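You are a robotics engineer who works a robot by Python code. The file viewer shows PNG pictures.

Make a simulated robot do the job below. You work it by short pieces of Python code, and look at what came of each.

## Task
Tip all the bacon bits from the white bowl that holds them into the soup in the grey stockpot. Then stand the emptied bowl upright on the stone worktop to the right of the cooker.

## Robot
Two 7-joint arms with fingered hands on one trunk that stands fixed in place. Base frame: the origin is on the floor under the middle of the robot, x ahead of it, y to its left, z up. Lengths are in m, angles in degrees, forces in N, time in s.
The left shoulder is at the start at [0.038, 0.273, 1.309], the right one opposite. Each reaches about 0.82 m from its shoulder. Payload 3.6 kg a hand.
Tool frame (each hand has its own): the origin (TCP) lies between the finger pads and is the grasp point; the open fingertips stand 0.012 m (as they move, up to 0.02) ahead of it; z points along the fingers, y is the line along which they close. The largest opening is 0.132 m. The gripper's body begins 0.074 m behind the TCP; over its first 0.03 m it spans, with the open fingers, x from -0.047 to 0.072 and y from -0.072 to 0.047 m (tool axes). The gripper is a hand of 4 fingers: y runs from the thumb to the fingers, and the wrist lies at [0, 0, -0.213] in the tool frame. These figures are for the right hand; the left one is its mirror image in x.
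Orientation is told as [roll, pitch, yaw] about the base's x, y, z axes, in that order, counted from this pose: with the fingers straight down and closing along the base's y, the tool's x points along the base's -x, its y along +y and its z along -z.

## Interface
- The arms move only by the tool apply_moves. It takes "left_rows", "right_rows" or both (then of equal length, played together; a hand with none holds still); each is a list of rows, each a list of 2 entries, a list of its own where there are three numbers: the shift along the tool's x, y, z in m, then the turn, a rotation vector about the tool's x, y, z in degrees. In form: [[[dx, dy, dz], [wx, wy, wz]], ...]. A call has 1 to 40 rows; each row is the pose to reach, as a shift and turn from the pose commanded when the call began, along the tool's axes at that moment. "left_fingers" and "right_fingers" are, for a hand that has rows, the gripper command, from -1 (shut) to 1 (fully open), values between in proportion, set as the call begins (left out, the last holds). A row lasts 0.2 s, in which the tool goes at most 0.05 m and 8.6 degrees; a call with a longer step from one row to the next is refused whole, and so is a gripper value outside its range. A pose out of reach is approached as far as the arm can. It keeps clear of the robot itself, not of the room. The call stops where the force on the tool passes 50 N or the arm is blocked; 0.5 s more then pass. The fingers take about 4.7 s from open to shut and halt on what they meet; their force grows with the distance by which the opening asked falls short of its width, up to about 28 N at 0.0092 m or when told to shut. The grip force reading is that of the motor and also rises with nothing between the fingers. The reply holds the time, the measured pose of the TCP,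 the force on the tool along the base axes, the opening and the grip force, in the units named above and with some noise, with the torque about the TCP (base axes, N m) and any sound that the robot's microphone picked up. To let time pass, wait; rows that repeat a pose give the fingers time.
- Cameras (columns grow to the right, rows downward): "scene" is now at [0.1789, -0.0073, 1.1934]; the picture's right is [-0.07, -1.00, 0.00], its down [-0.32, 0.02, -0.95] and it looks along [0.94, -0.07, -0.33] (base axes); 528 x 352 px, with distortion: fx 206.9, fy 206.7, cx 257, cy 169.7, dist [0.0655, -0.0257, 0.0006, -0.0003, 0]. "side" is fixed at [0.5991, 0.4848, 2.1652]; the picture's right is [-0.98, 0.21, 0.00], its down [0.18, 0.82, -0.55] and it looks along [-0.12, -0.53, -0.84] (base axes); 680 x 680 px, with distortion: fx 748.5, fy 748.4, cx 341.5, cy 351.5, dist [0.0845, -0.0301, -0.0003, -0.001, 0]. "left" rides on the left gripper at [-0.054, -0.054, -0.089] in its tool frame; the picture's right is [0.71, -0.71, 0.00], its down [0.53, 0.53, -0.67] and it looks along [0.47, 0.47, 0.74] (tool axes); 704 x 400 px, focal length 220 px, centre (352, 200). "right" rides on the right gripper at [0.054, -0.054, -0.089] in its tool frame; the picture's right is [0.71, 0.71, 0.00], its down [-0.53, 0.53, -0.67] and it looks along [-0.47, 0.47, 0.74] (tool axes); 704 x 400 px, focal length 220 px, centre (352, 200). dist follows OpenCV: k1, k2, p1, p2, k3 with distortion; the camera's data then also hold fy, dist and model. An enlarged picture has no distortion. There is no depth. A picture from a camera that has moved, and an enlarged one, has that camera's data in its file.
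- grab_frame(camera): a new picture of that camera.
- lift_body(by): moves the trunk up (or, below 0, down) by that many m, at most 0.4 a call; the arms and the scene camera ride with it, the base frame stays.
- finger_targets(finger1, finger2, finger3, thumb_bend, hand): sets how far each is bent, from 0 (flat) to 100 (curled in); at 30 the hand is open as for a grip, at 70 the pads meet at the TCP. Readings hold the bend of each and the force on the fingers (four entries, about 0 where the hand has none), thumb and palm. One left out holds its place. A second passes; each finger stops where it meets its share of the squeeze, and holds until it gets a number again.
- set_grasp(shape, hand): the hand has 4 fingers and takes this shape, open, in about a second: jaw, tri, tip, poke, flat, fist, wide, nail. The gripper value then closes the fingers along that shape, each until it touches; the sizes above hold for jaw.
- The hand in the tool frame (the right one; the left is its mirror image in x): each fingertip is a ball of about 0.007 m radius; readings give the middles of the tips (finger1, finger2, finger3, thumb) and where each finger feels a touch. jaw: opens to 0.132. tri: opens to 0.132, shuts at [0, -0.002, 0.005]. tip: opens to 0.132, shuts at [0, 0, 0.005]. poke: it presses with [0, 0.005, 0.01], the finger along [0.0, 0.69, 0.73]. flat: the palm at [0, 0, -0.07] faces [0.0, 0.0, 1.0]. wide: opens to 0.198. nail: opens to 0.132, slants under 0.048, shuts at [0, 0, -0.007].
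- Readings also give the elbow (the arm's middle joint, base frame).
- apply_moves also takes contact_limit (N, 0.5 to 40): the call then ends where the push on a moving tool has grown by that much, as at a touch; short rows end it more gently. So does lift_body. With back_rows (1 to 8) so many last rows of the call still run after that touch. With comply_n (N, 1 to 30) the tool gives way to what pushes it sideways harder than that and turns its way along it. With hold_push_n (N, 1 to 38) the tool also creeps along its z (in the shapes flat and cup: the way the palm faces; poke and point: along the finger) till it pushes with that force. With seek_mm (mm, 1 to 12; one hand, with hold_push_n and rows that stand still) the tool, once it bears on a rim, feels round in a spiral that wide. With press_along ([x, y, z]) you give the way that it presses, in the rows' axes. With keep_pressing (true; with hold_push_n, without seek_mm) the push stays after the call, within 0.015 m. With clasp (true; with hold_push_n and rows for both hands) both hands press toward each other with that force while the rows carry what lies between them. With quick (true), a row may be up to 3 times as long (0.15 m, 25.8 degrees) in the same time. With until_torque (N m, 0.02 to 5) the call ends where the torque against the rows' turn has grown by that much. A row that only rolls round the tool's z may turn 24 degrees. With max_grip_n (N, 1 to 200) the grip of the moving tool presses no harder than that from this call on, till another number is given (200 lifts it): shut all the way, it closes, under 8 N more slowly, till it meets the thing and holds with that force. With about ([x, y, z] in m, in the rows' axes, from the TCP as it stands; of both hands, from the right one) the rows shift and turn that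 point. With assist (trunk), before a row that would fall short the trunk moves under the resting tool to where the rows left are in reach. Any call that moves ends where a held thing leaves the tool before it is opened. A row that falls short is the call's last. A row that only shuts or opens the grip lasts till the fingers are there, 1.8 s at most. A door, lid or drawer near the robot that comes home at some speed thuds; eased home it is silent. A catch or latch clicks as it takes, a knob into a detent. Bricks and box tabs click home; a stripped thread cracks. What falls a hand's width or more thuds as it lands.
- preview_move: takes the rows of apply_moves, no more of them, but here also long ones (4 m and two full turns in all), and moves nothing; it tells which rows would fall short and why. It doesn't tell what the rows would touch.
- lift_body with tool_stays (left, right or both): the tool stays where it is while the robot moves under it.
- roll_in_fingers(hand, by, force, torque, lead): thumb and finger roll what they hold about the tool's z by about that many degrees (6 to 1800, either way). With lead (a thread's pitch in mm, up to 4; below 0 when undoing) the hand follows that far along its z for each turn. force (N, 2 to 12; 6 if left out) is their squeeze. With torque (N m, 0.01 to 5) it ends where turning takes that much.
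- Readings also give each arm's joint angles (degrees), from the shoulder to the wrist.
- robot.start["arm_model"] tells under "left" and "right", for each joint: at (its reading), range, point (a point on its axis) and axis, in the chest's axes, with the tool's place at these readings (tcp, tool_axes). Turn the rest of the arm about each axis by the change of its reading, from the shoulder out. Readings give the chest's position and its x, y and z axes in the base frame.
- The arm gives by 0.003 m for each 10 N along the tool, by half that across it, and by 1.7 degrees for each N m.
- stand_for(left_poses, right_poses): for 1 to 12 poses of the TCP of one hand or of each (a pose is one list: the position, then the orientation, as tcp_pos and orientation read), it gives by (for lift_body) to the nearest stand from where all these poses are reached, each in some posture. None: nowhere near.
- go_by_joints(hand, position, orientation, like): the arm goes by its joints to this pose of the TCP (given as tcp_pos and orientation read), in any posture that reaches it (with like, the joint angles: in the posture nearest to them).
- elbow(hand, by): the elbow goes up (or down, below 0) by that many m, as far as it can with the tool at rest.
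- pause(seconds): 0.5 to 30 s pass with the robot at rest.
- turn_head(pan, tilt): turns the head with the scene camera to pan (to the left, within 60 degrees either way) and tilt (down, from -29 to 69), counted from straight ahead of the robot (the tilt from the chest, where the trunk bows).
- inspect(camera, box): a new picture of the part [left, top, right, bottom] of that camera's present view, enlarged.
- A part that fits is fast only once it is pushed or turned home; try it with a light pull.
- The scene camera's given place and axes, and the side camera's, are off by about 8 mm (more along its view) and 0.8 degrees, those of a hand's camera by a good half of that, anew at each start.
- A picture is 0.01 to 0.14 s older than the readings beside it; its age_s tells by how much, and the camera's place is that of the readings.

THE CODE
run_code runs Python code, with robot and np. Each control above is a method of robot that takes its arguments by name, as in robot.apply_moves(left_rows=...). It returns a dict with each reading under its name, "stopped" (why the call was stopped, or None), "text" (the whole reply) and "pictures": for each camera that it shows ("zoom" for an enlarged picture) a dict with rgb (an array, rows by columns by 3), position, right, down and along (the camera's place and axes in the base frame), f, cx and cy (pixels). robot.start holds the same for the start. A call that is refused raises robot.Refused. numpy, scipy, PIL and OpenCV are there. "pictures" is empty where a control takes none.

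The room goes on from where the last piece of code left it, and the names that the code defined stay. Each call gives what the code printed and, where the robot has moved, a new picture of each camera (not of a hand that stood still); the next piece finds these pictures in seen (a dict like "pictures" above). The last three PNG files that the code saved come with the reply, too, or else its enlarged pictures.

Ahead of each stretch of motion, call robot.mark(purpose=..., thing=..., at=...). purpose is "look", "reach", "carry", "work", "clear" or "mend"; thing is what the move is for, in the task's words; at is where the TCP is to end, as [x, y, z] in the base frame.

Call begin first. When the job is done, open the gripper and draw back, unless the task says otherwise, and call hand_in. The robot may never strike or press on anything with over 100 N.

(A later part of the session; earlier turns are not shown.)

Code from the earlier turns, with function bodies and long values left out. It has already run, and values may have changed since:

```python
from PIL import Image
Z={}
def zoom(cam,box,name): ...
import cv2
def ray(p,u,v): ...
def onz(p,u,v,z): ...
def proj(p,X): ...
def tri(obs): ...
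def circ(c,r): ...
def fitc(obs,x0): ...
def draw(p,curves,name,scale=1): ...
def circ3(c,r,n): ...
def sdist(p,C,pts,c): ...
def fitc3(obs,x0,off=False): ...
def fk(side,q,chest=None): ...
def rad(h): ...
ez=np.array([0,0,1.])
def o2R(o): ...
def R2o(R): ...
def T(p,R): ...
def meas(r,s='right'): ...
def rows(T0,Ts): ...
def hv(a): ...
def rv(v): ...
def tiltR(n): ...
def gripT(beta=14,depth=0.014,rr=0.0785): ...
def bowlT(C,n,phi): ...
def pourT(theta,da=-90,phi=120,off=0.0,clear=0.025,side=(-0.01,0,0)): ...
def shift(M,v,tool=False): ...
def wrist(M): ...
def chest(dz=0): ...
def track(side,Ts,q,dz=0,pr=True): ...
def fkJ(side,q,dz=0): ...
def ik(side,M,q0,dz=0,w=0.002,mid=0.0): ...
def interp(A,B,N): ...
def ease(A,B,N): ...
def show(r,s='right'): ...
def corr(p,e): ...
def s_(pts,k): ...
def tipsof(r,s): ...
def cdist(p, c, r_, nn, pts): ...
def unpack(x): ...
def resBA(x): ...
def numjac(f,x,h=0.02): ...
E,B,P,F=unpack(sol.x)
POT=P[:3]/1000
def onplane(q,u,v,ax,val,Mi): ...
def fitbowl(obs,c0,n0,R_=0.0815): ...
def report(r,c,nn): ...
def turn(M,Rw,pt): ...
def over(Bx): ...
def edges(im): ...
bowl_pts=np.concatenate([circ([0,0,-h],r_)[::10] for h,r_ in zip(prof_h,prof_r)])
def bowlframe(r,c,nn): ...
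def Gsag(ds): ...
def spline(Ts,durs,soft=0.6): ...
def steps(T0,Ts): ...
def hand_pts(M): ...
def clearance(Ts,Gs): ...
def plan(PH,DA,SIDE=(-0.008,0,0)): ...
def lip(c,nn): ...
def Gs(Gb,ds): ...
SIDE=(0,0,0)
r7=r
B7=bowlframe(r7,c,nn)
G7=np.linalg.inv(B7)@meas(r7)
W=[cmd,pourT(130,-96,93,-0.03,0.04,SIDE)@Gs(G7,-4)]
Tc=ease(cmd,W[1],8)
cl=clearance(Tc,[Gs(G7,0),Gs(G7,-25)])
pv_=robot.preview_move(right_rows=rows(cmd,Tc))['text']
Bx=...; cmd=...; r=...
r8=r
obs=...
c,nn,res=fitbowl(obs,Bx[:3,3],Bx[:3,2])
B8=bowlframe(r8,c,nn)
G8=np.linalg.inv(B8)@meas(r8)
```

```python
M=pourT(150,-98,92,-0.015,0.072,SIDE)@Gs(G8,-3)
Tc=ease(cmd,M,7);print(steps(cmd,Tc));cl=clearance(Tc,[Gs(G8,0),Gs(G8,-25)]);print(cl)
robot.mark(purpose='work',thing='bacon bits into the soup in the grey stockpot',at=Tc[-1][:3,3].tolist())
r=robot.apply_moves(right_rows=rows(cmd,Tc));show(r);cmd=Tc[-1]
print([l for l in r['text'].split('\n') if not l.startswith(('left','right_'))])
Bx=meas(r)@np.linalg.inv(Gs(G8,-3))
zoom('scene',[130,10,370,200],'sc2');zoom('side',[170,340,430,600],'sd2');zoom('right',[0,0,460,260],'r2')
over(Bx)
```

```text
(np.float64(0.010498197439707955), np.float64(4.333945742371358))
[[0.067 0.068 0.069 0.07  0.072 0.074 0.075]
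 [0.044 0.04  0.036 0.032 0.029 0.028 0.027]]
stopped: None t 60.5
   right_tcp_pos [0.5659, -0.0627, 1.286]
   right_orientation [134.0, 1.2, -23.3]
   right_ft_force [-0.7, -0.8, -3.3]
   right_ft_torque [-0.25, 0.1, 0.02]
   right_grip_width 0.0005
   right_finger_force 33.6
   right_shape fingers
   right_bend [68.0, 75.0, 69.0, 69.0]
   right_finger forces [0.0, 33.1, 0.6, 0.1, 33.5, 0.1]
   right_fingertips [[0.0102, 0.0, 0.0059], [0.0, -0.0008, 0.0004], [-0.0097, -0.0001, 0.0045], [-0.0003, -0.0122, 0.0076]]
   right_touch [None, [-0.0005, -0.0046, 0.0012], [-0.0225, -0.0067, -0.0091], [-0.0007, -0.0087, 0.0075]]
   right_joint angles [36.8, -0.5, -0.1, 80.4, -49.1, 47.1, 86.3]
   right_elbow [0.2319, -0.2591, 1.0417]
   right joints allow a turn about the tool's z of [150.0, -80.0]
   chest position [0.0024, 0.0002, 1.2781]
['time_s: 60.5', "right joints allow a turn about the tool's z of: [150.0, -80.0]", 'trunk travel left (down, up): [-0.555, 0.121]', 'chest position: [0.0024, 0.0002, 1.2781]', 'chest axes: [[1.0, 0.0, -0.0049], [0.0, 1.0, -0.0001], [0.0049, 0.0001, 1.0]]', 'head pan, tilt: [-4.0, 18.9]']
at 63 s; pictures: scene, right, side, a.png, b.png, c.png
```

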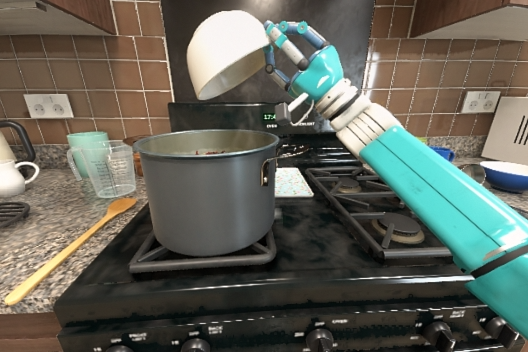

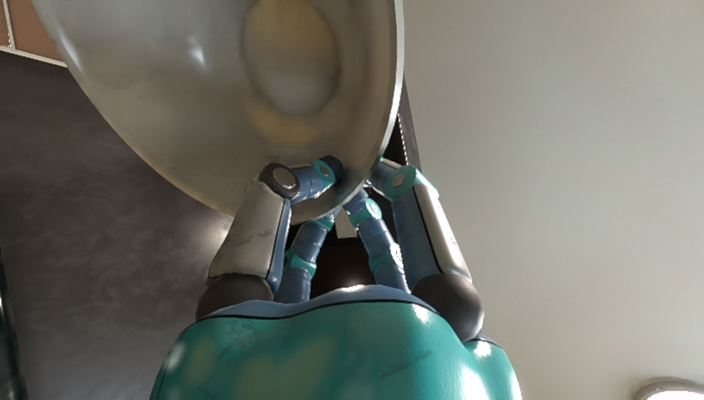

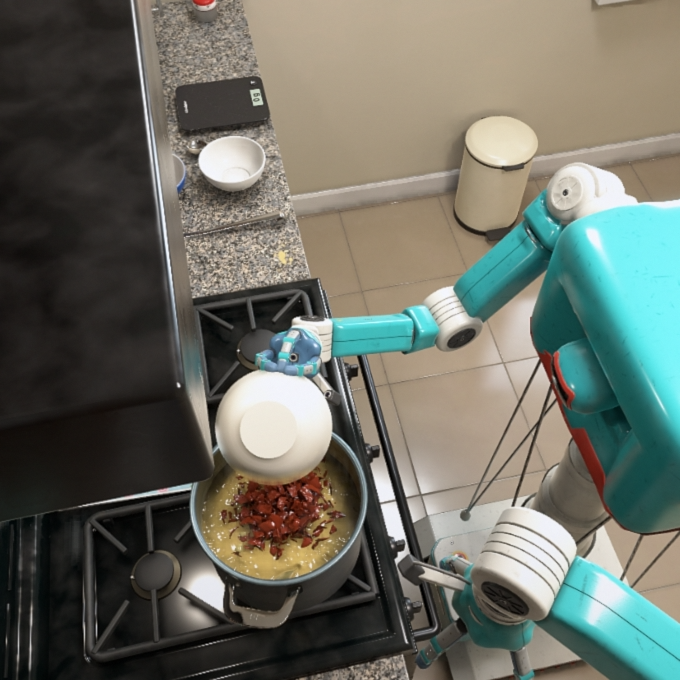

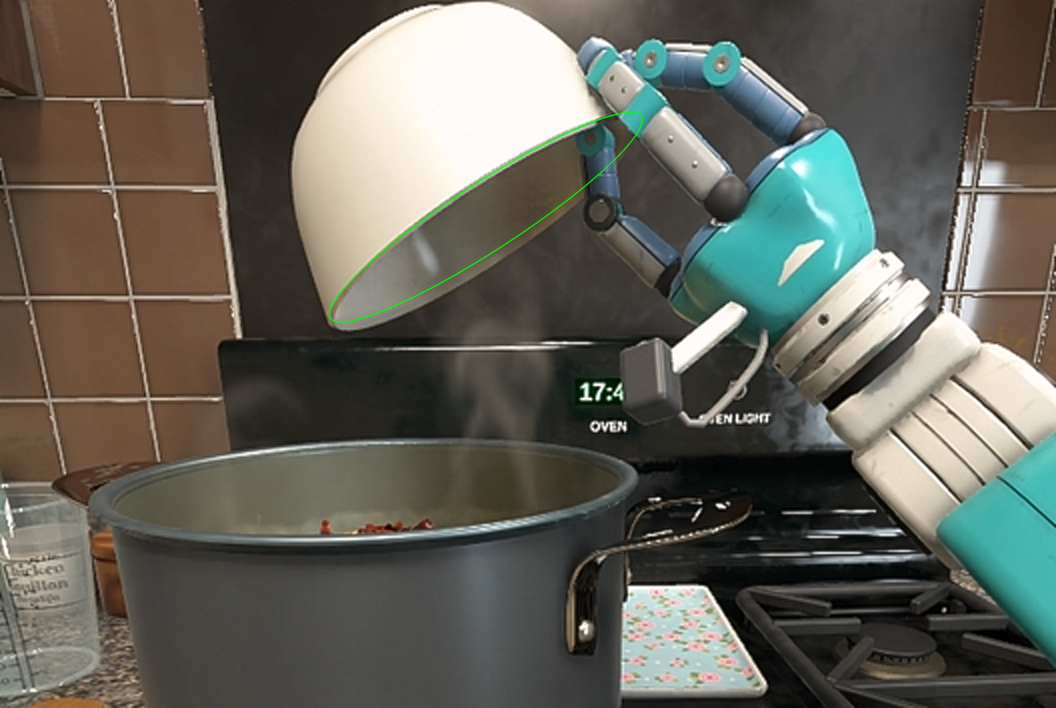

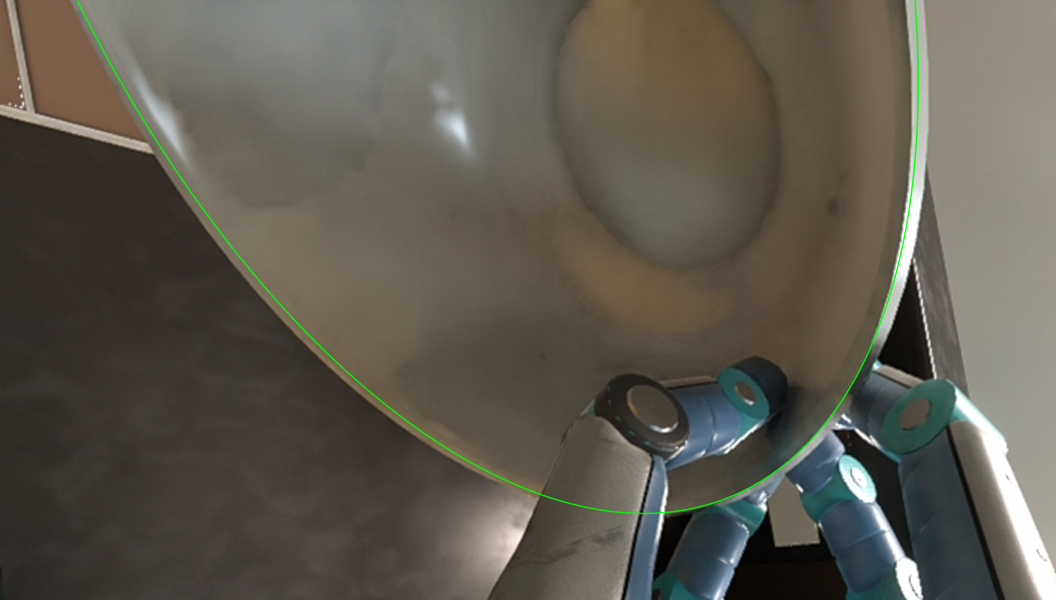

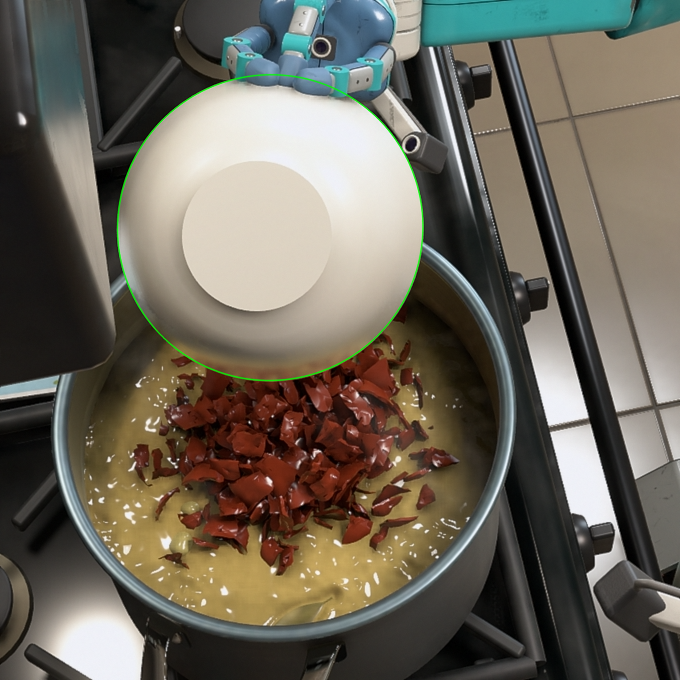

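```python
r9=r
sd=lambda k:corr(Z[k],E['side']);rt=corr(Z['r_top'],E['right'])
for nm,(p,u,v,z) in dict(edge1=(sd('t1'),603/1.5,176/1.5,0.912),cook1=(sd('t1'),60/1.5,268/1.5,0.918),cook2=(sd('t1'),400/1.5,210/1.5,0.918),grate=(sd('t1'),315/1.5,272/1.5,0.94),lad1=(sd('sd_top'),175,467,0.92),lad15=(sd('sd_top'),300,443,0.925),lad2=(sd('sd_top'),420,432,0.915),
    r_edge1=(rt,762/1.5,203/1.5,0.912),r_edge2=(rt,545/1.5,3/1.5,0.912),r_cook=(rt,645/1.5,380/1.5,0.912),r_lad=(rt,460/1.5,295/1.5,0.92),r_ladcup=(rt,475/1.5,340/1.5,0.96)).items(): print(nm,onz(p,u,v,z))
SPOT=np.array([0.595,-0.592,0.912])
W=[cmd,pourT(125,-97,88,-0.015,0.042,SIDE)@Gs(G8,-1),pourT(90,-92,88,0.025,0.035,SIDE)@Gs(G8,3),pourT(55,-85,95,0.15,0.04,(-0.02,0,0))@Gs(G8,9),
   pourT(25,-80,100,0.36,0.01,(-0.075,0,0))@Gs(G8,14),bowlT([0.59,-0.46,1.135],rv(np.cross(ez,hv(-75))*6)@ez,106)@Gs(G8,15),bowlT(SPOT+[0,0,0.0755+0.05],ez,110)@Gs(G8,15)]
Tc=spline(W,[5,6,7,6,6,6]);print(len(Tc),steps(cmd,Tc));cl=clearance(Tc,[Gs(G8,-4),Gs(G8,8),Gs(G8,22)]);print(cl)
print(np.array([[((bowl_pts@(M@np.linalg.inv(g))[:3,:3].T)+(M@np.linalg.inv(g))[:3,3])[:,2].min() for M in Tc] for g in (Gs(G8,22),)]).round(3))
print(robot.preview_move(right_rows=rows(cmd,Tc+[shift(Tc[-1],[0,0,-0.055])]))['text'])
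_=track('right',W,np.array(r9['right_joint angles']))
```

```text
edge1 [ 0.454  -0.5081  0.912 ]
cook1 [ 0.7041 -0.5025  0.918 ]
cook2 [ 0.5489 -0.5033  0.918 ]
grate [ 0.5919 -0.4592  0.94  ]
lad1 [ 0.7026 -0.6741  0.92  ]
lad15 [ 0.5928 -0.6744  0.925 ]
lad2 [ 0.4874 -0.6745  0.915 ]
r_edge1 [ 0.4458 -0.5089  0.912 ]
r_edge2 [ 0.4453 -0.7002  0.912 ]
r_cook [ 0.6862 -0.505   0.912 ]
r_lad [ 0.7223 -0.6753  0.92  ]
r_ladcup [ 0.7264 -0.6386  0.96  ]
36 (np.float64(0.04867331862016389), np.float64(7.301227553932122))
[[0.104 0.101 0.098 0.095 0.092 0.09  0.088 0.087 0.086 0.086 0.085 0.08  0.071 0.061 0.058 0.048 0.043 0.033 0.03  0.023 0.022 0.024 0.049 0.056
  0.086 0.123 0.165 0.204 0.236 0.264 0.291 0.317 0.342 0.365 0.38  0.387]
 [0.029 0.034 0.041 0.05  0.059 0.07  0.082 0.096 0.112 0.127 0.141 0.152 0.163 0.172 0.181 0.189 0.196 0.194 0.187 0.176 0.164 0.155 0.139 0.126
  0.109 0.106 0.122 0.15  0.175 0.194 0.204 0.212 0.221 0.231 0.239 0.242]]
[[1.243 1.236 1.226 1.216 1.205 1.194 1.184 1.175 1.167 1.161 1.156 1.152 1.149 1.148 1.147 1.148 1.149 1.148 1.146 1.143 1.137 1.131 1.124 1.115
  1.105 1.093 1.08  1.065 1.05  1.035 1.019 1.003 0.986 0.969 0.956 0.949]]
every row is in reach
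right fingertips at the last pose, as now bent (base frame): [[0.559, -0.522, 0.958], [0.567, -0.516, 0.964], [0.577, -0.513, 0.962], [0.572, -0.528, 0.965]]
[ 0.568 -0.062  1.284] [ 38.   6.  -8.  79. -35.  43.  78.] 0.0 0.0 elbow [ 0.24 -0.29  1.05]
[ 0.583 -0.012  1.302] [ 55.  30. -34.  82. -37.  27. 101.] 0.0 0.0 elbow [ 0.3  -0.38  1.15]
[0.598 0.043 1.316] [ 95.  36. -72.  63. -37.  42. 128.] 0.0 0.0 elbow [ 0.34 -0.34  1.36]
[0.582 0.009 1.297] [114.  25. -91.  43. -46.  75. 128.] 0.0 0.0 elbow [ 0.32 -0.25  1.43]
[ 0.559 -0.15   1.23 ] [ 118.   39. -104.   71.  -66.   81.  131.] 0.0 0.0 elbow [ 0.31 -0.32  1.46]
[ 0.566 -0.38   1.125] [ 100.   61. -105.   89. -100.   77.  124.] 0.0 0.0 elbow [ 0.28 -0.45  1.39]
[ 0.566 -0.515  1.019] [  79.   69.  -99.   84. -119.   64.  116.] 0.0 0.0 elbow [ 0.25 -0.51  1.32]
at 64 s; pictures: scene, side
```

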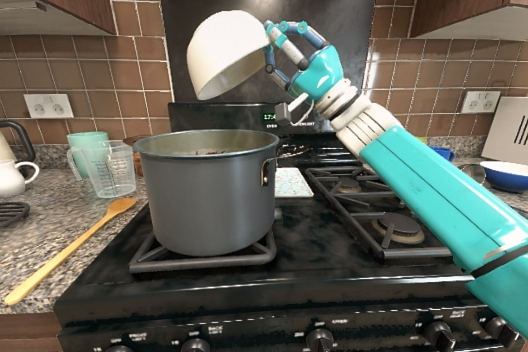

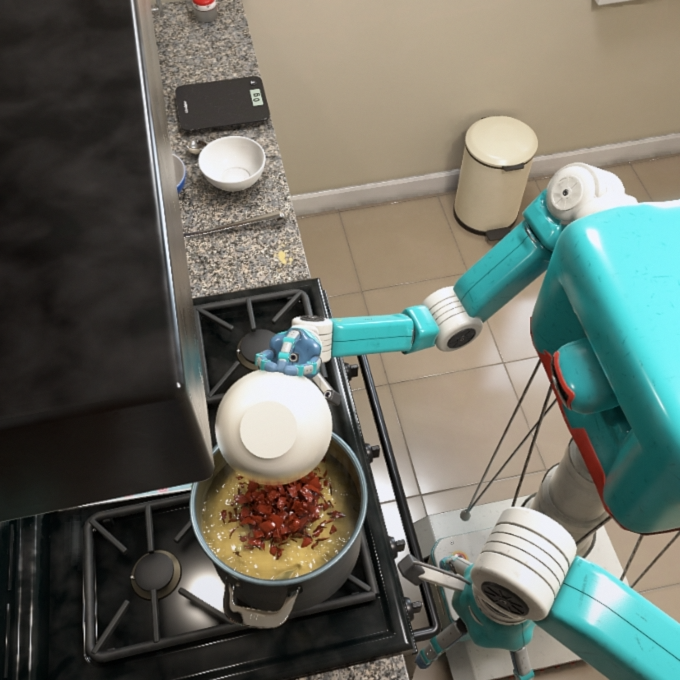

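```python
SPOT=np.array([0.595,-0.590,0.912])
W=[cmd,pourT(125,-97,88,-0.015,0.042,SIDE)@Gs(G8,-1),pourT(90,-92,88,0.025,0.04,SIDE)@Gs(G8,3),pourT(55,-85,95,0.15,0.05,(-0.02,0,0))@Gs(G8,9),
   pourT(25,-80,100,0.36,0.028,(-0.075,0,0))@Gs(G8,14),bowlT([0.59,-0.465,1.15],rv(np.cross(ez,hv(-75))*6)@ez,106)@Gs(G8,15),bowlT(SPOT+[0,0,0.0755+0.055],ez,110)@Gs(G8,15)]
Tc=spline(W,[5,6,8,8,7,6]);print(len(Tc),steps(cmd,Tc));cl=clearance(Tc,[Gs(G8,-4),Gs(G8,8),Gs(G8,22)]);print(cl.min(1))
pv_=robot.preview_move(right_rows=rows(cmd,Tc))['text'];print(pv_)
if pv_.startswith('every'):
    robot.mark(purpose='carry',thing='emptied white bowl',at=shift(Tc[-1],[0,0,-0.055])[:3,3].tolist())
    r=robot.apply_moves(right_rows=rows(cmd,Tc));show(r);cmd=Tc[-1]
    print([l for l in r['text'].split('\n') if not l.startswith(('left','right_'))])
    Bx=meas(r)@np.linalg.inv(Gs(G8,15))
    zoom('scene',[380,110,528,240],'sc2');zoom('side',[160,160,330,330],'sd2');zoom('right',[0,0,460,260],'r2')
    over(Bx)
```

```text
40 (np.float64(0.04280600848974389), np.float64(7.365757624672835))
[0.035 0.029]
every row is in reach
right fingertips at the last pose, as now bent (base frame): [[0.559, -0.52, 1.018], [0.567, -0.514, 1.024], [0.577, -0.511, 1.022], [0.572, -0.526, 1.025]]
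stopped: None t 73.4
   right_tcp_pos [0.567, -0.5115, 1.0226]
   right_orientation [-34.6, -8.7, 22.6]
   right_ft_force [-0.3, -0.2, -2.7]
   right_ft_torque [0.24, 0.15, -0.01]
   right_grip_width 0.0012
   right_finger_force 38.4
   right_shape fingers
   right_bend [68.0, 76.0, 69.0, 68.0]
   right_finger forces [17.5, 26.1, 0.1, 0.1, 33.7, 0.0]
   right_fingertips [[0.0089, 0.001, 0.0061], [0.0001, -0.0038, -0.0009], [-0.0096, 0.0, 0.0037], [0.0005, -0.013, 0.0077]]
   right_touch [[0.0068, -0.0023, 0.0109], [-0.0019, -0.0045, 0.0043], None, [-0.0001, -0.0102, 0.0065]]
   right_joint angles [71.1, 69.2, -85.2, 84.7, -123.5, 70.3, 112.7]
   right_elbow [0.2429, -0.5161, 1.2952]
   right joints allow a turn about the tool's z of [60.0, -290.0]
   chest position [0.0023, 0.0001, 1.2791]
['time_s: 73.4', "right joints allow a turn about the tool's z of: [60.0, -290.0]", 'trunk travel left (down, up): [-0.555, 0.121]', 'chest position: [0.0023, 0.0001, 1.2791]', 'chest axes: [[1.0, 0.0, -0.0049], [0.0, 1.0, 0.0002], [0.0049, -0.0002, 1.0]]', 'head pan, tilt: [-4.0, 18.9]']
at 73 s; pictures: scene, right, side, a.png, b.png, c.png
```

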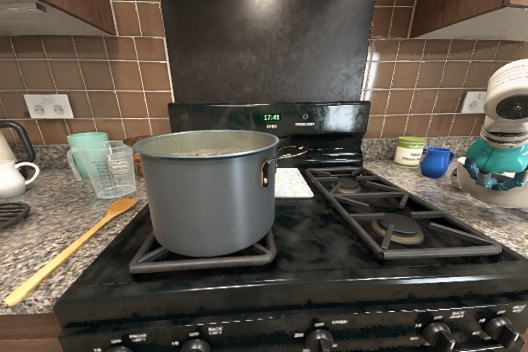

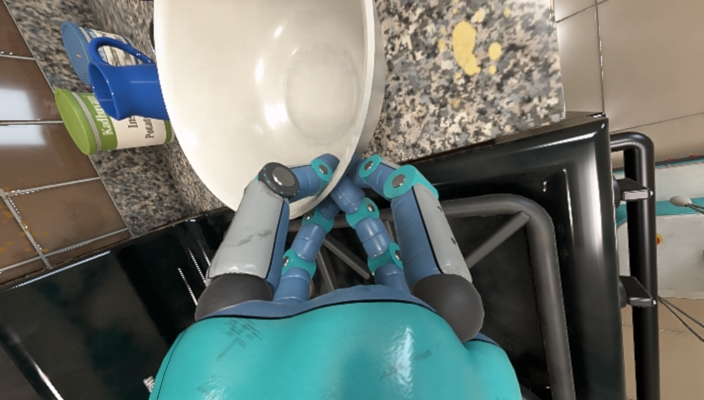

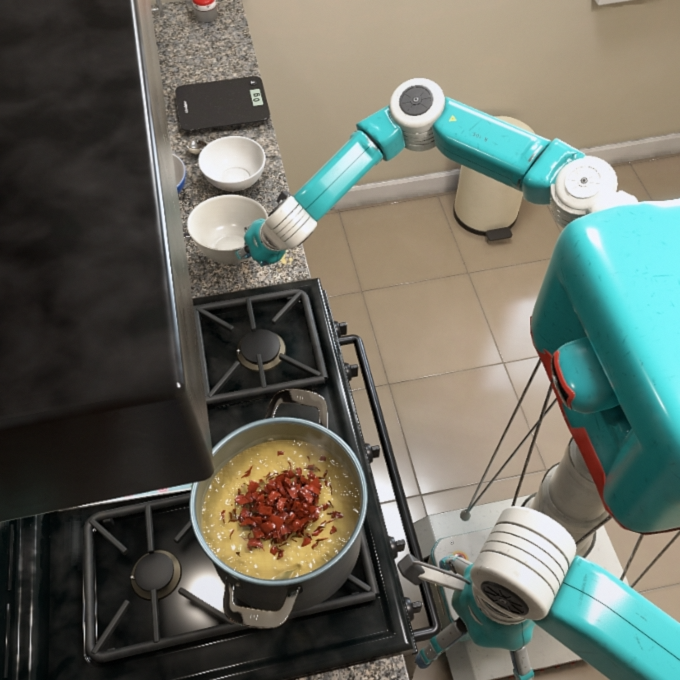

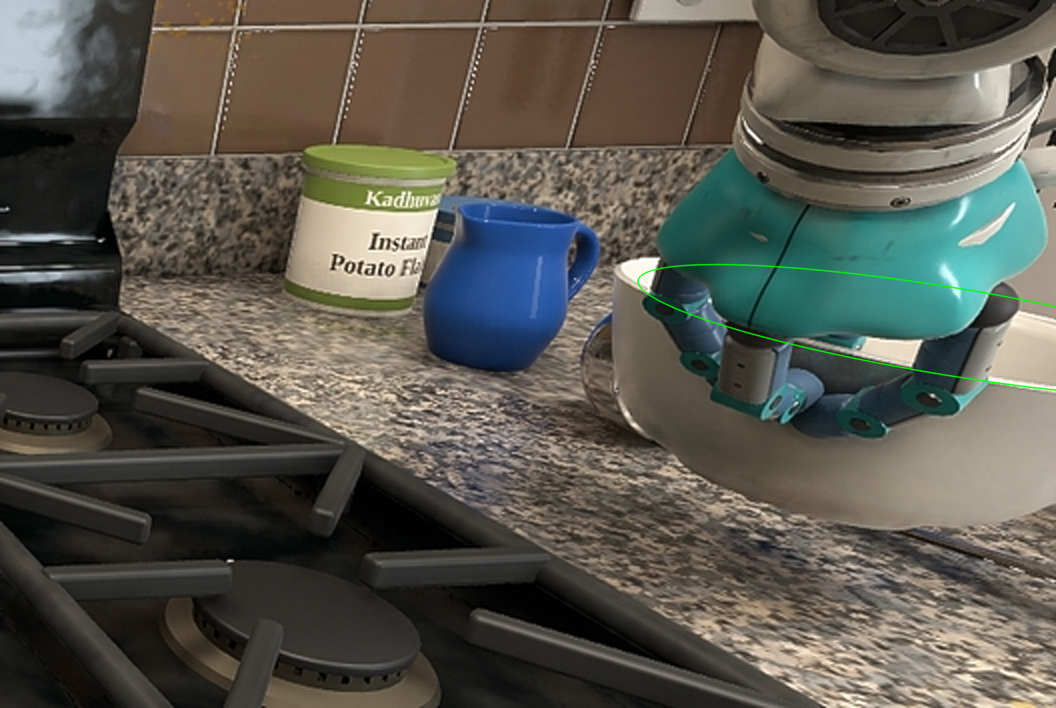

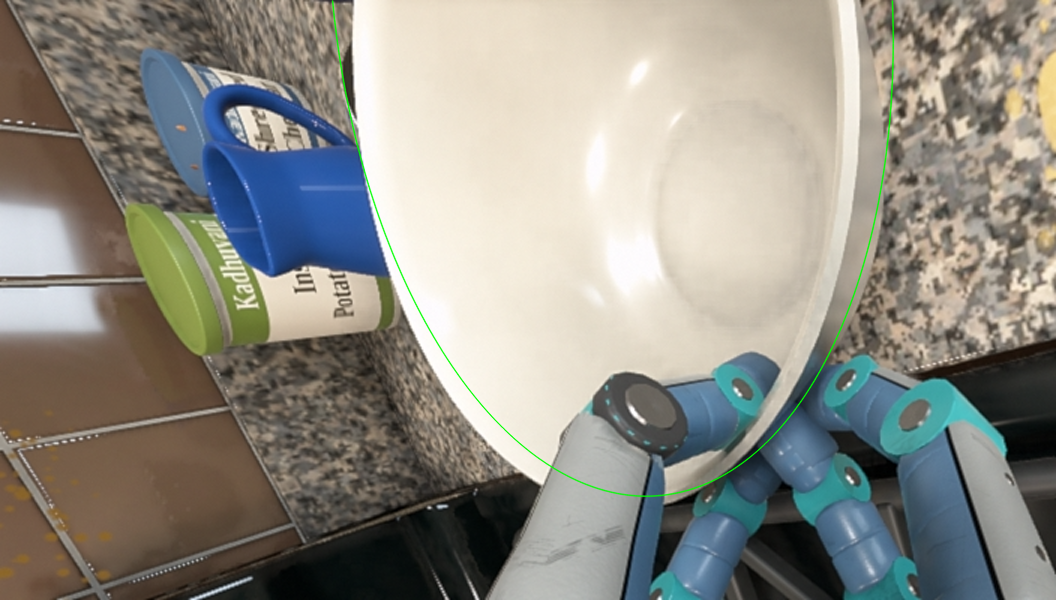

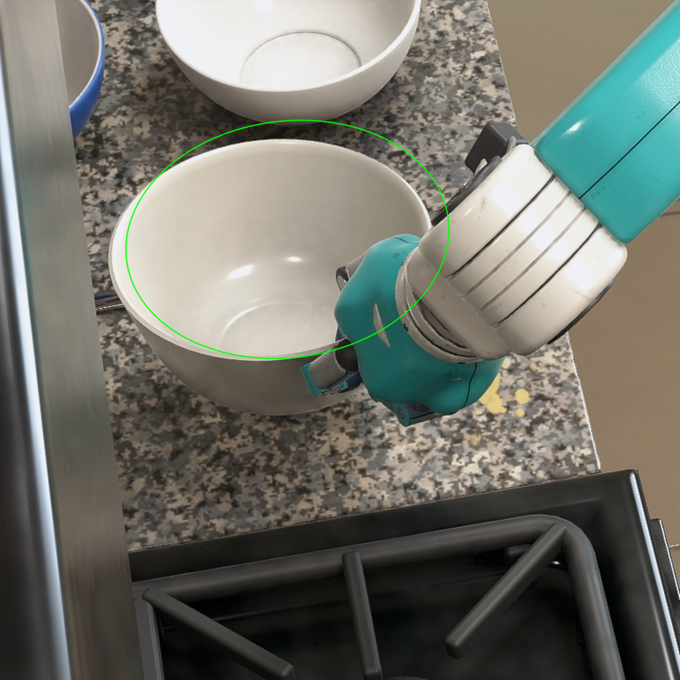

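```python
r10=r
obs=[('right',Z['r2'],s_([(353,15),(357,110),(372,200),(400,295),(440,375),(488,437),(535,480),(700,484),(760,425),(808,335),(840,245),(856,150),(859,60),(855,5)],1.5),1),
('side',Z['sd2'],[(108,258),(130,203),(190,158),(275,139),(350,150),(405,181),(429,215),(125,305),(175,343),(250,361),(310,356)],0.5)]
c,nn,res=fitbowl(obs,Bx[:3,3],Bx[:3,2]);print(res);report(r10,c,nn)
rr=corr(seen['right'],E['right'])
print('stain',tri([(rr,495,51),(sd('t1'),512/1.5,89/1.5),(rt,681/1.5,189/1.5)]))
print('corner',tri([(rr,566,116),(sd('t1'),603/1.5,176/1.5),(rt,762/1.5,203/1.5)]))
print(onz(rr,410,158,0.912),onz(rr,500,136,0.912))
```

```text
[ 0.2  0.1 -0.1  0.1 -0.2 -0.5  0.5  0.4 -0.4 -0.9 -0.2  0.2  0.4  0.4  0.2 -0.2 -0.1 -0.1 -0.3 -0.   0.3  0.1 -0.   0.3  0.3]
C [ 0.6043 -0.5872  1.0366] n [-0.0354 -0.0708  0.9969] tilt 4.5 in tool: C [-0.0074 -0.0767  0.037 ] n [-0.0916 -0.6073 -0.7892] sag 24.1
   f1 depth 0.0243 r 0.0817 wall r 0.0751
   f2 depth 0.015 r 0.0812 wall r 0.0775
   f3 depth 0.0201 r 0.0812 wall r 0.0763
   th depth 0.0163 r 0.0687 wall r 0.0772
stain (array([ 0.4865, -0.5664,  0.9142]), [0.0002, 0.0001, 0.0001])
corner (array([ 0.4516, -0.5104,  0.9054]), [0.0015, 0.003, 0.0034])
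[ 0.5635 -0.5087  0.912 ] [ 0.4916 -0.508   0.912 ]
at 73 s; pictures: none, as the robot has not moved
```

```python
SPOT=np.array([0.602,-0.590,0.912])
Td=turn(cmd,tiltR(nn).T,c);Td=shift(Td,SPOT+[0,0,0.0755]-c)
Tc=interp(cmd,shift(Td,[0,0,0.009]),8)+[shift(Td,[0,0,z]) for z in np.arange(0.006,-0.0091,-0.0025)]
robot.mark(purpose='carry',thing='emptied white bowl',at=Td[:3,3].tolist())
r=robot.apply_moves(right_rows=rows(cmd,Tc),contact_limit=2.0);show(r)
print([l for l in r['text'].split('\n') if not l.startswith(('left','right_'))]);print(Td[:3,3])
Bx=meas(r)@np.linalg.inv(meas(r10))@T(c,tiltR(nn));print(Bx[:3,3])
zoom('scene',[400,140,528,250],'sc2');zoom('side',[160,160,330,330],'sd2');zoom('right',[0,0,460,260],'r2')
over(Bx)
```

```text
stopped: stopped in row 13 (right hand): the force on the tool changed by as much as was asked; the commanded pose now lies on the row's line, as far along as the tool got t 76.6
   right_tcp_pos [0.5641, -0.5179, 0.9712]
   right_orientation [-37.7, -5.3, 23.0]
   right_ft_force [-0.9, -1.1, -3.4]
   right_ft_torque [0.26, 0.12, 0.0]
   right_grip_width 0.0012
   right_finger_force 39.0
   right_shape fingers
   right_bend [69.0, 76.0, 70.0, 68.0]
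   right_finger forces [16.6, 28.2, 0.0, 0.0, 33.8, 0.0]
   right_fingertips [[0.0089, 0.001, 0.0061], [0.0001, -0.0038, -0.0009], [-0.0096, 0.0, 0.0037], [0.0005, -0.013, 0.0077]]
   right_touch [[0.0074, -0.0023, 0.0113], [-0.0031, -0.0056, 0.0042], None, [-0.0002, -0.0097, 0.0058]]
   right_joint angles [67.1, 64.0, -87.5, 79.8, -128.8, 69.4, 114.7]
   right_elbow [0.2559, -0.5029, 1.2697]
   right joints allow a turn about the tool's z of [80.0, -300.0]
   chest position [0.0022, 0.0003, 1.2791]
['time_s: 76.6', "right joints allow a turn about the tool's z of: [80.0, -300.0]", 'trunk travel left (down, up): [-0.557, 0.119]', 'chest position: [0.0022, 0.0003, 1.2791]', 'chest axes: [[1.0, 0.0, -0.0047], [0.0, 1.0, 0.0001], [0.0047, -0.0001, 1.0]]', 'head pan, tilt: [-4.0, 18.9]', "stopped in row 13 (right hand): the force on the tool changed by as much as was asked; the commanded pose now lies on the row's line, as far along as the tool got"]
[ 0.5636 -0.5171  0.9708]
[ 0.6019 -0.5924  0.9894]
at 77 s; pictures: scene, right, side, a.png, b.png, c.png
```

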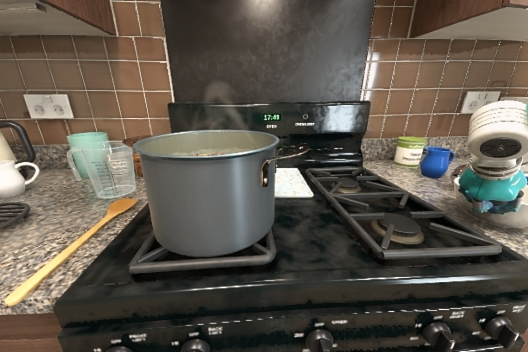

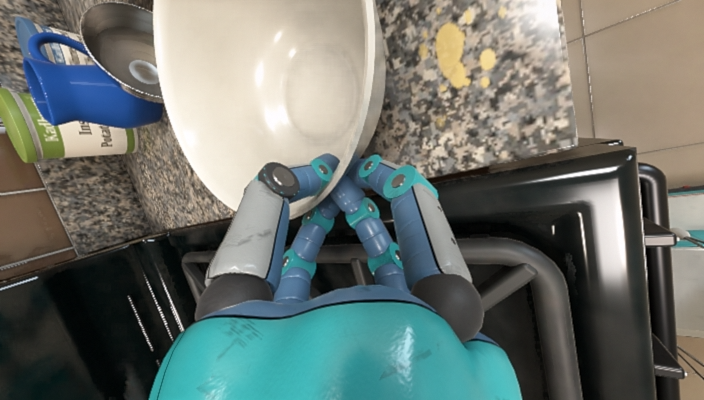

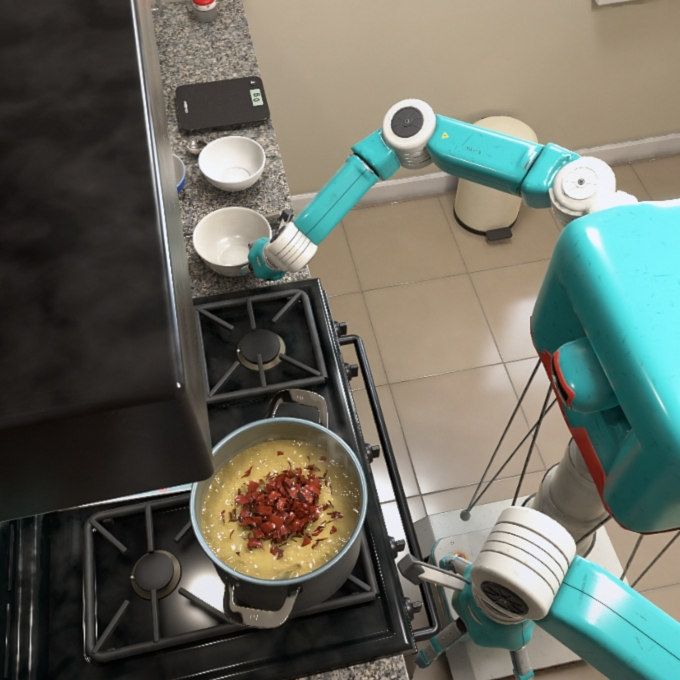

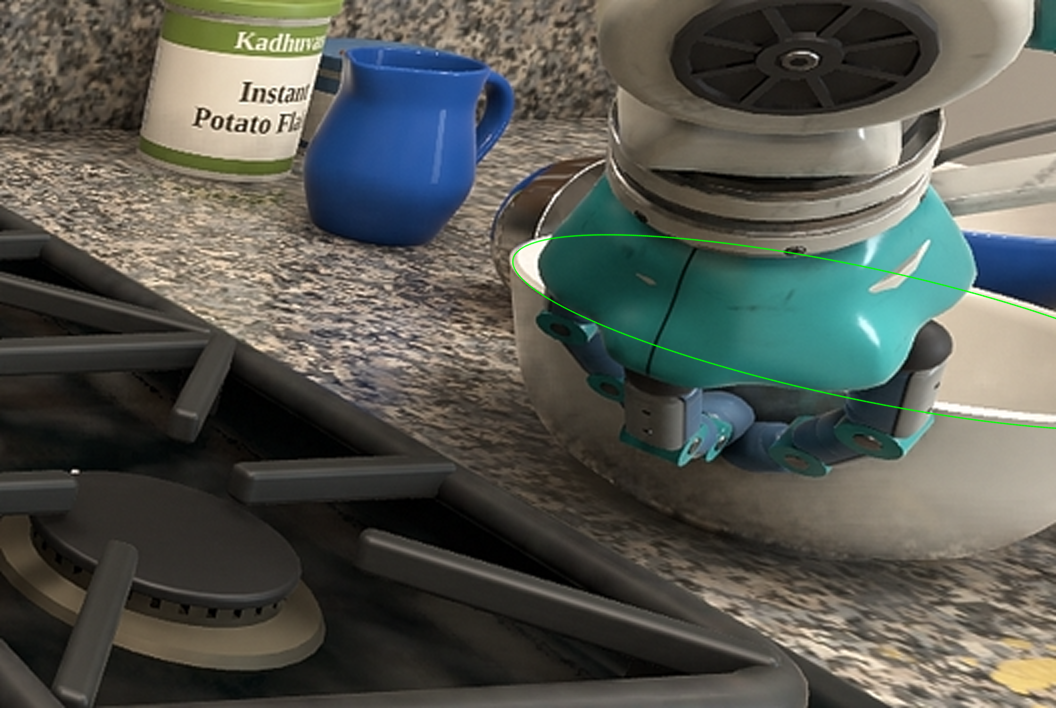

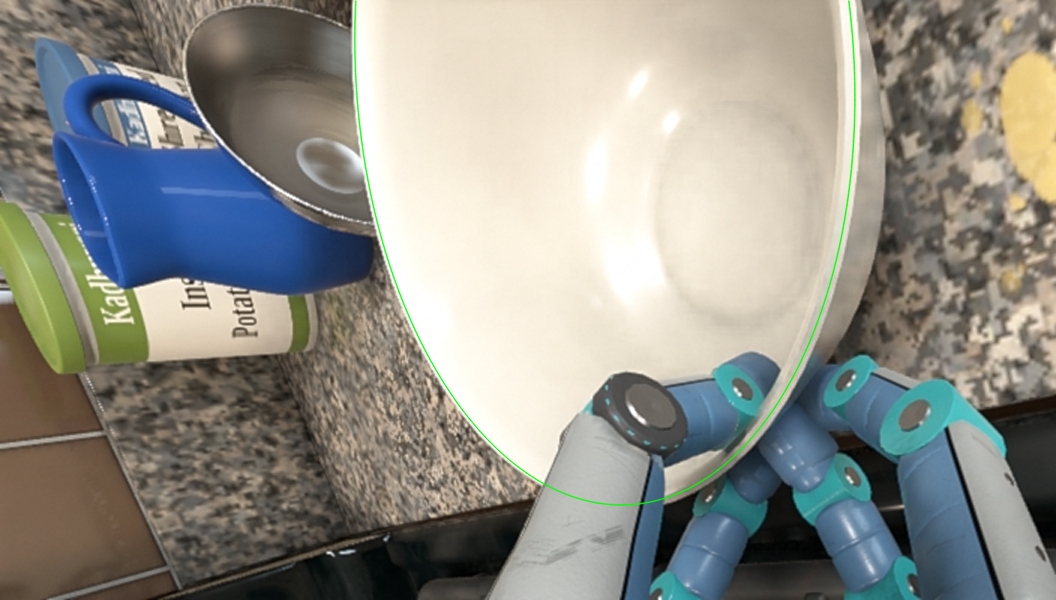

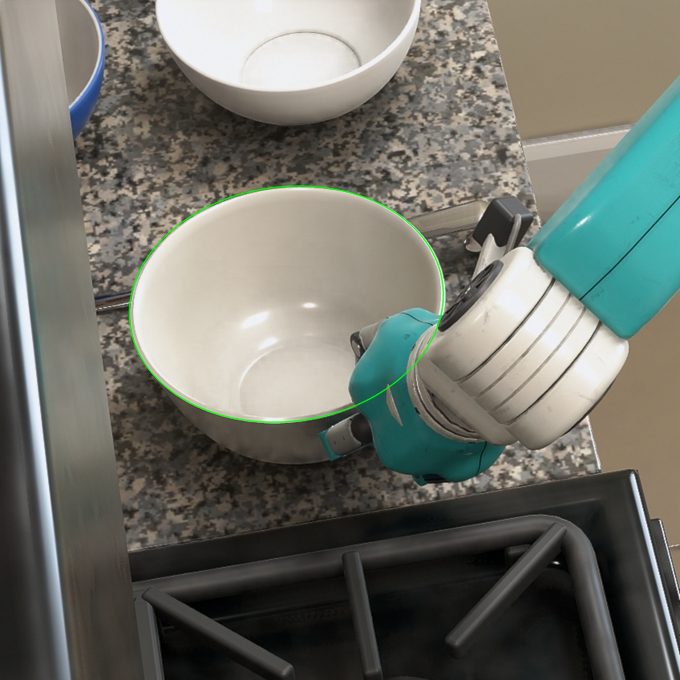

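```python
cmd=meas(r)
Tc=[shift(cmd,[0,0,-0.0015]),shift(cmd,[0,0,-0.003])]
r=robot.apply_moves(right_rows=rows(cmd,Tc));show(r);cmd=Tc[-1]
print([l for l in r['text'].split('\n') if not l.startswith(('left','right_'))])
Bx=meas(r)@np.linalg.inv(meas(r10))@T(c,tiltR(nn));print(Bx[:3,3])
zoom('right',[0,0,460,260],'r2');draw(corr(Z['r2'],E['right']),[circ3(Bx[:3,3],0.0815,Bx[:3,2])],'b.png',1.5)
```

```text
stopped: None t 77.2
   right_tcp_pos [0.5636, -0.5172, 0.9709]
   right_orientation [-37.8, -5.4, 23.0]
   right_ft_force [-0.4, -0.2, -0.5]
   right_ft_torque [0.14, 0.13, 0.02]
   right_grip_width 0.0012
   right_finger_force 38.9
   right_shape fingers
   right_bend [69.0, 76.0, 70.0, 68.0]
   right_finger forces [14.9, 29.2, 0.1, 0.0, 32.8, 0.0]
   right_fingertips [[0.0089, 0.001, 0.0061], [0.0001, -0.0038, -0.0009], [-0.0096, 0.0, 0.0037], [0.0005, -0.013, 0.0077]]
   right_touch [[0.0071, -0.0032, 0.0113], [-0.0024, -0.0051, 0.0043], None, [-0.0007, -0.0096, 0.0051]]
   right_joint angles [67.0, 63.8, -87.5, 79.7, -129.1, 69.4, 114.9]
   right_elbow [0.2595, -0.5041, 1.2657]
   right joints allow a turn about the tool's z of [80.0, -300.0]
   chest position [0.0018, 0.0004, 1.2791]
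['time_s: 77.2', "right joints allow a turn about the tool's z of: [80.0, -300.0]", 'trunk travel left (down, up): [-0.557, 0.119]', 'chest position: [0.0018, 0.0004, 1.2791]', 'chest axes: [[1.0, 0.0, -0.0045], [0.0, 1.0, 0.0], [0.0045, 0.0, 1.0]]', 'head pan, tilt: [-4.0, 18.9]']
[ 0.6014 -0.5917  0.9893]
at 77 s; pictures: scene, side, b.png
```

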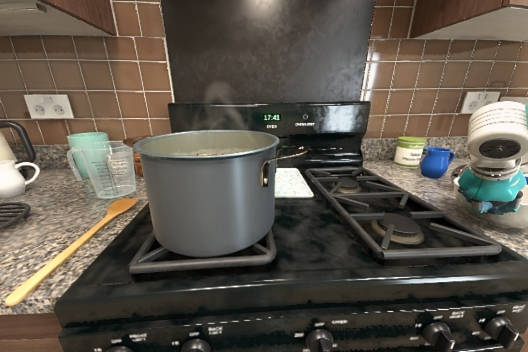

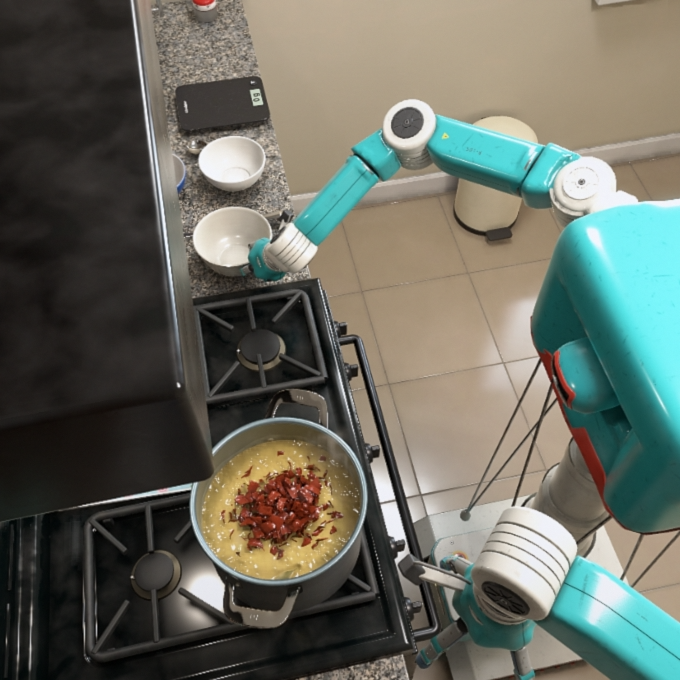

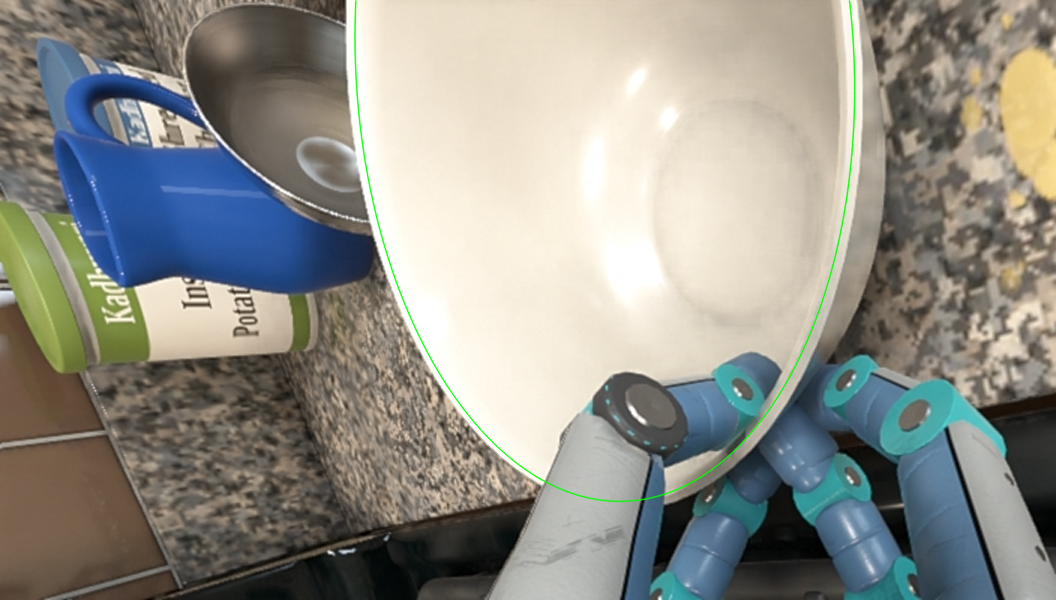

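```python
Tend=T([0.47,-0.46,1.17],o2R([-18,-5,20]))
robot.mark(purpose='clear',thing='emptied white bowl',at=Tend[:3,3].tolist())
r=robot.finger_targets(finger1=52,finger2=59,finger3=52,thumb_bend=55,hand='right');show(r)
print([l for l in r['text'].split('\n') if not l.startswith(('left','right_'))])
zoom('scene',[400,140,528,250],'sc2');zoom('side',[160,160,330,330],'sd2');zoom('right',[0,0,460,260],'r2')
over(Bx)
```

```text
stopped: None t 78.5
   right_tcp_pos [0.5636, -0.5156, 0.9698]
   right_orientation [-38.0, -5.3, 23.1]
   right_ft_force [0.9, 0.4, -0.3]
   right_mean force [0.12, -0.03, -0.04]
   right_ft_torque [0.01, 0.01, 0.01]
   right_grip_width 0.0325
   right_finger_force 0.0
   right_shape fingers
   right_bend [53.0, 60.0, 52.0, 55.0]
   right_finger forces [0.0, 0.0, 0.0, 0.0, 0.0, 0.1]
   right_fingertips [[0.0348, 0.0001, 0.0049], [0.0004, 0.0239, 0.0062], [-0.0371, -0.0003, 0.0044], [-0.0001, -0.0318, 0.0052]]
   right_joint angles [66.9, 63.7, -87.6, 79.7, -129.3, 69.3, 115.0]
   right_elbow [0.2547, -0.5026, 1.265]
   chest position [0.0019, 0.0004, 1.2791]
['time_s: 78.5', 'trunk travel left (down, up): [-0.557, 0.119]', 'chest position: [0.0019, 0.0004, 1.2791]', 'chest axes: [[1.0, 0.0, -0.0045], [0.0, 1.0, 0.0], [0.0045, 0.0, 1.0]]', 'head pan, tilt: [-4.0, 18.9]']
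at 78 s; pictures: scene, right, side, a.png, b.png, c.png
```

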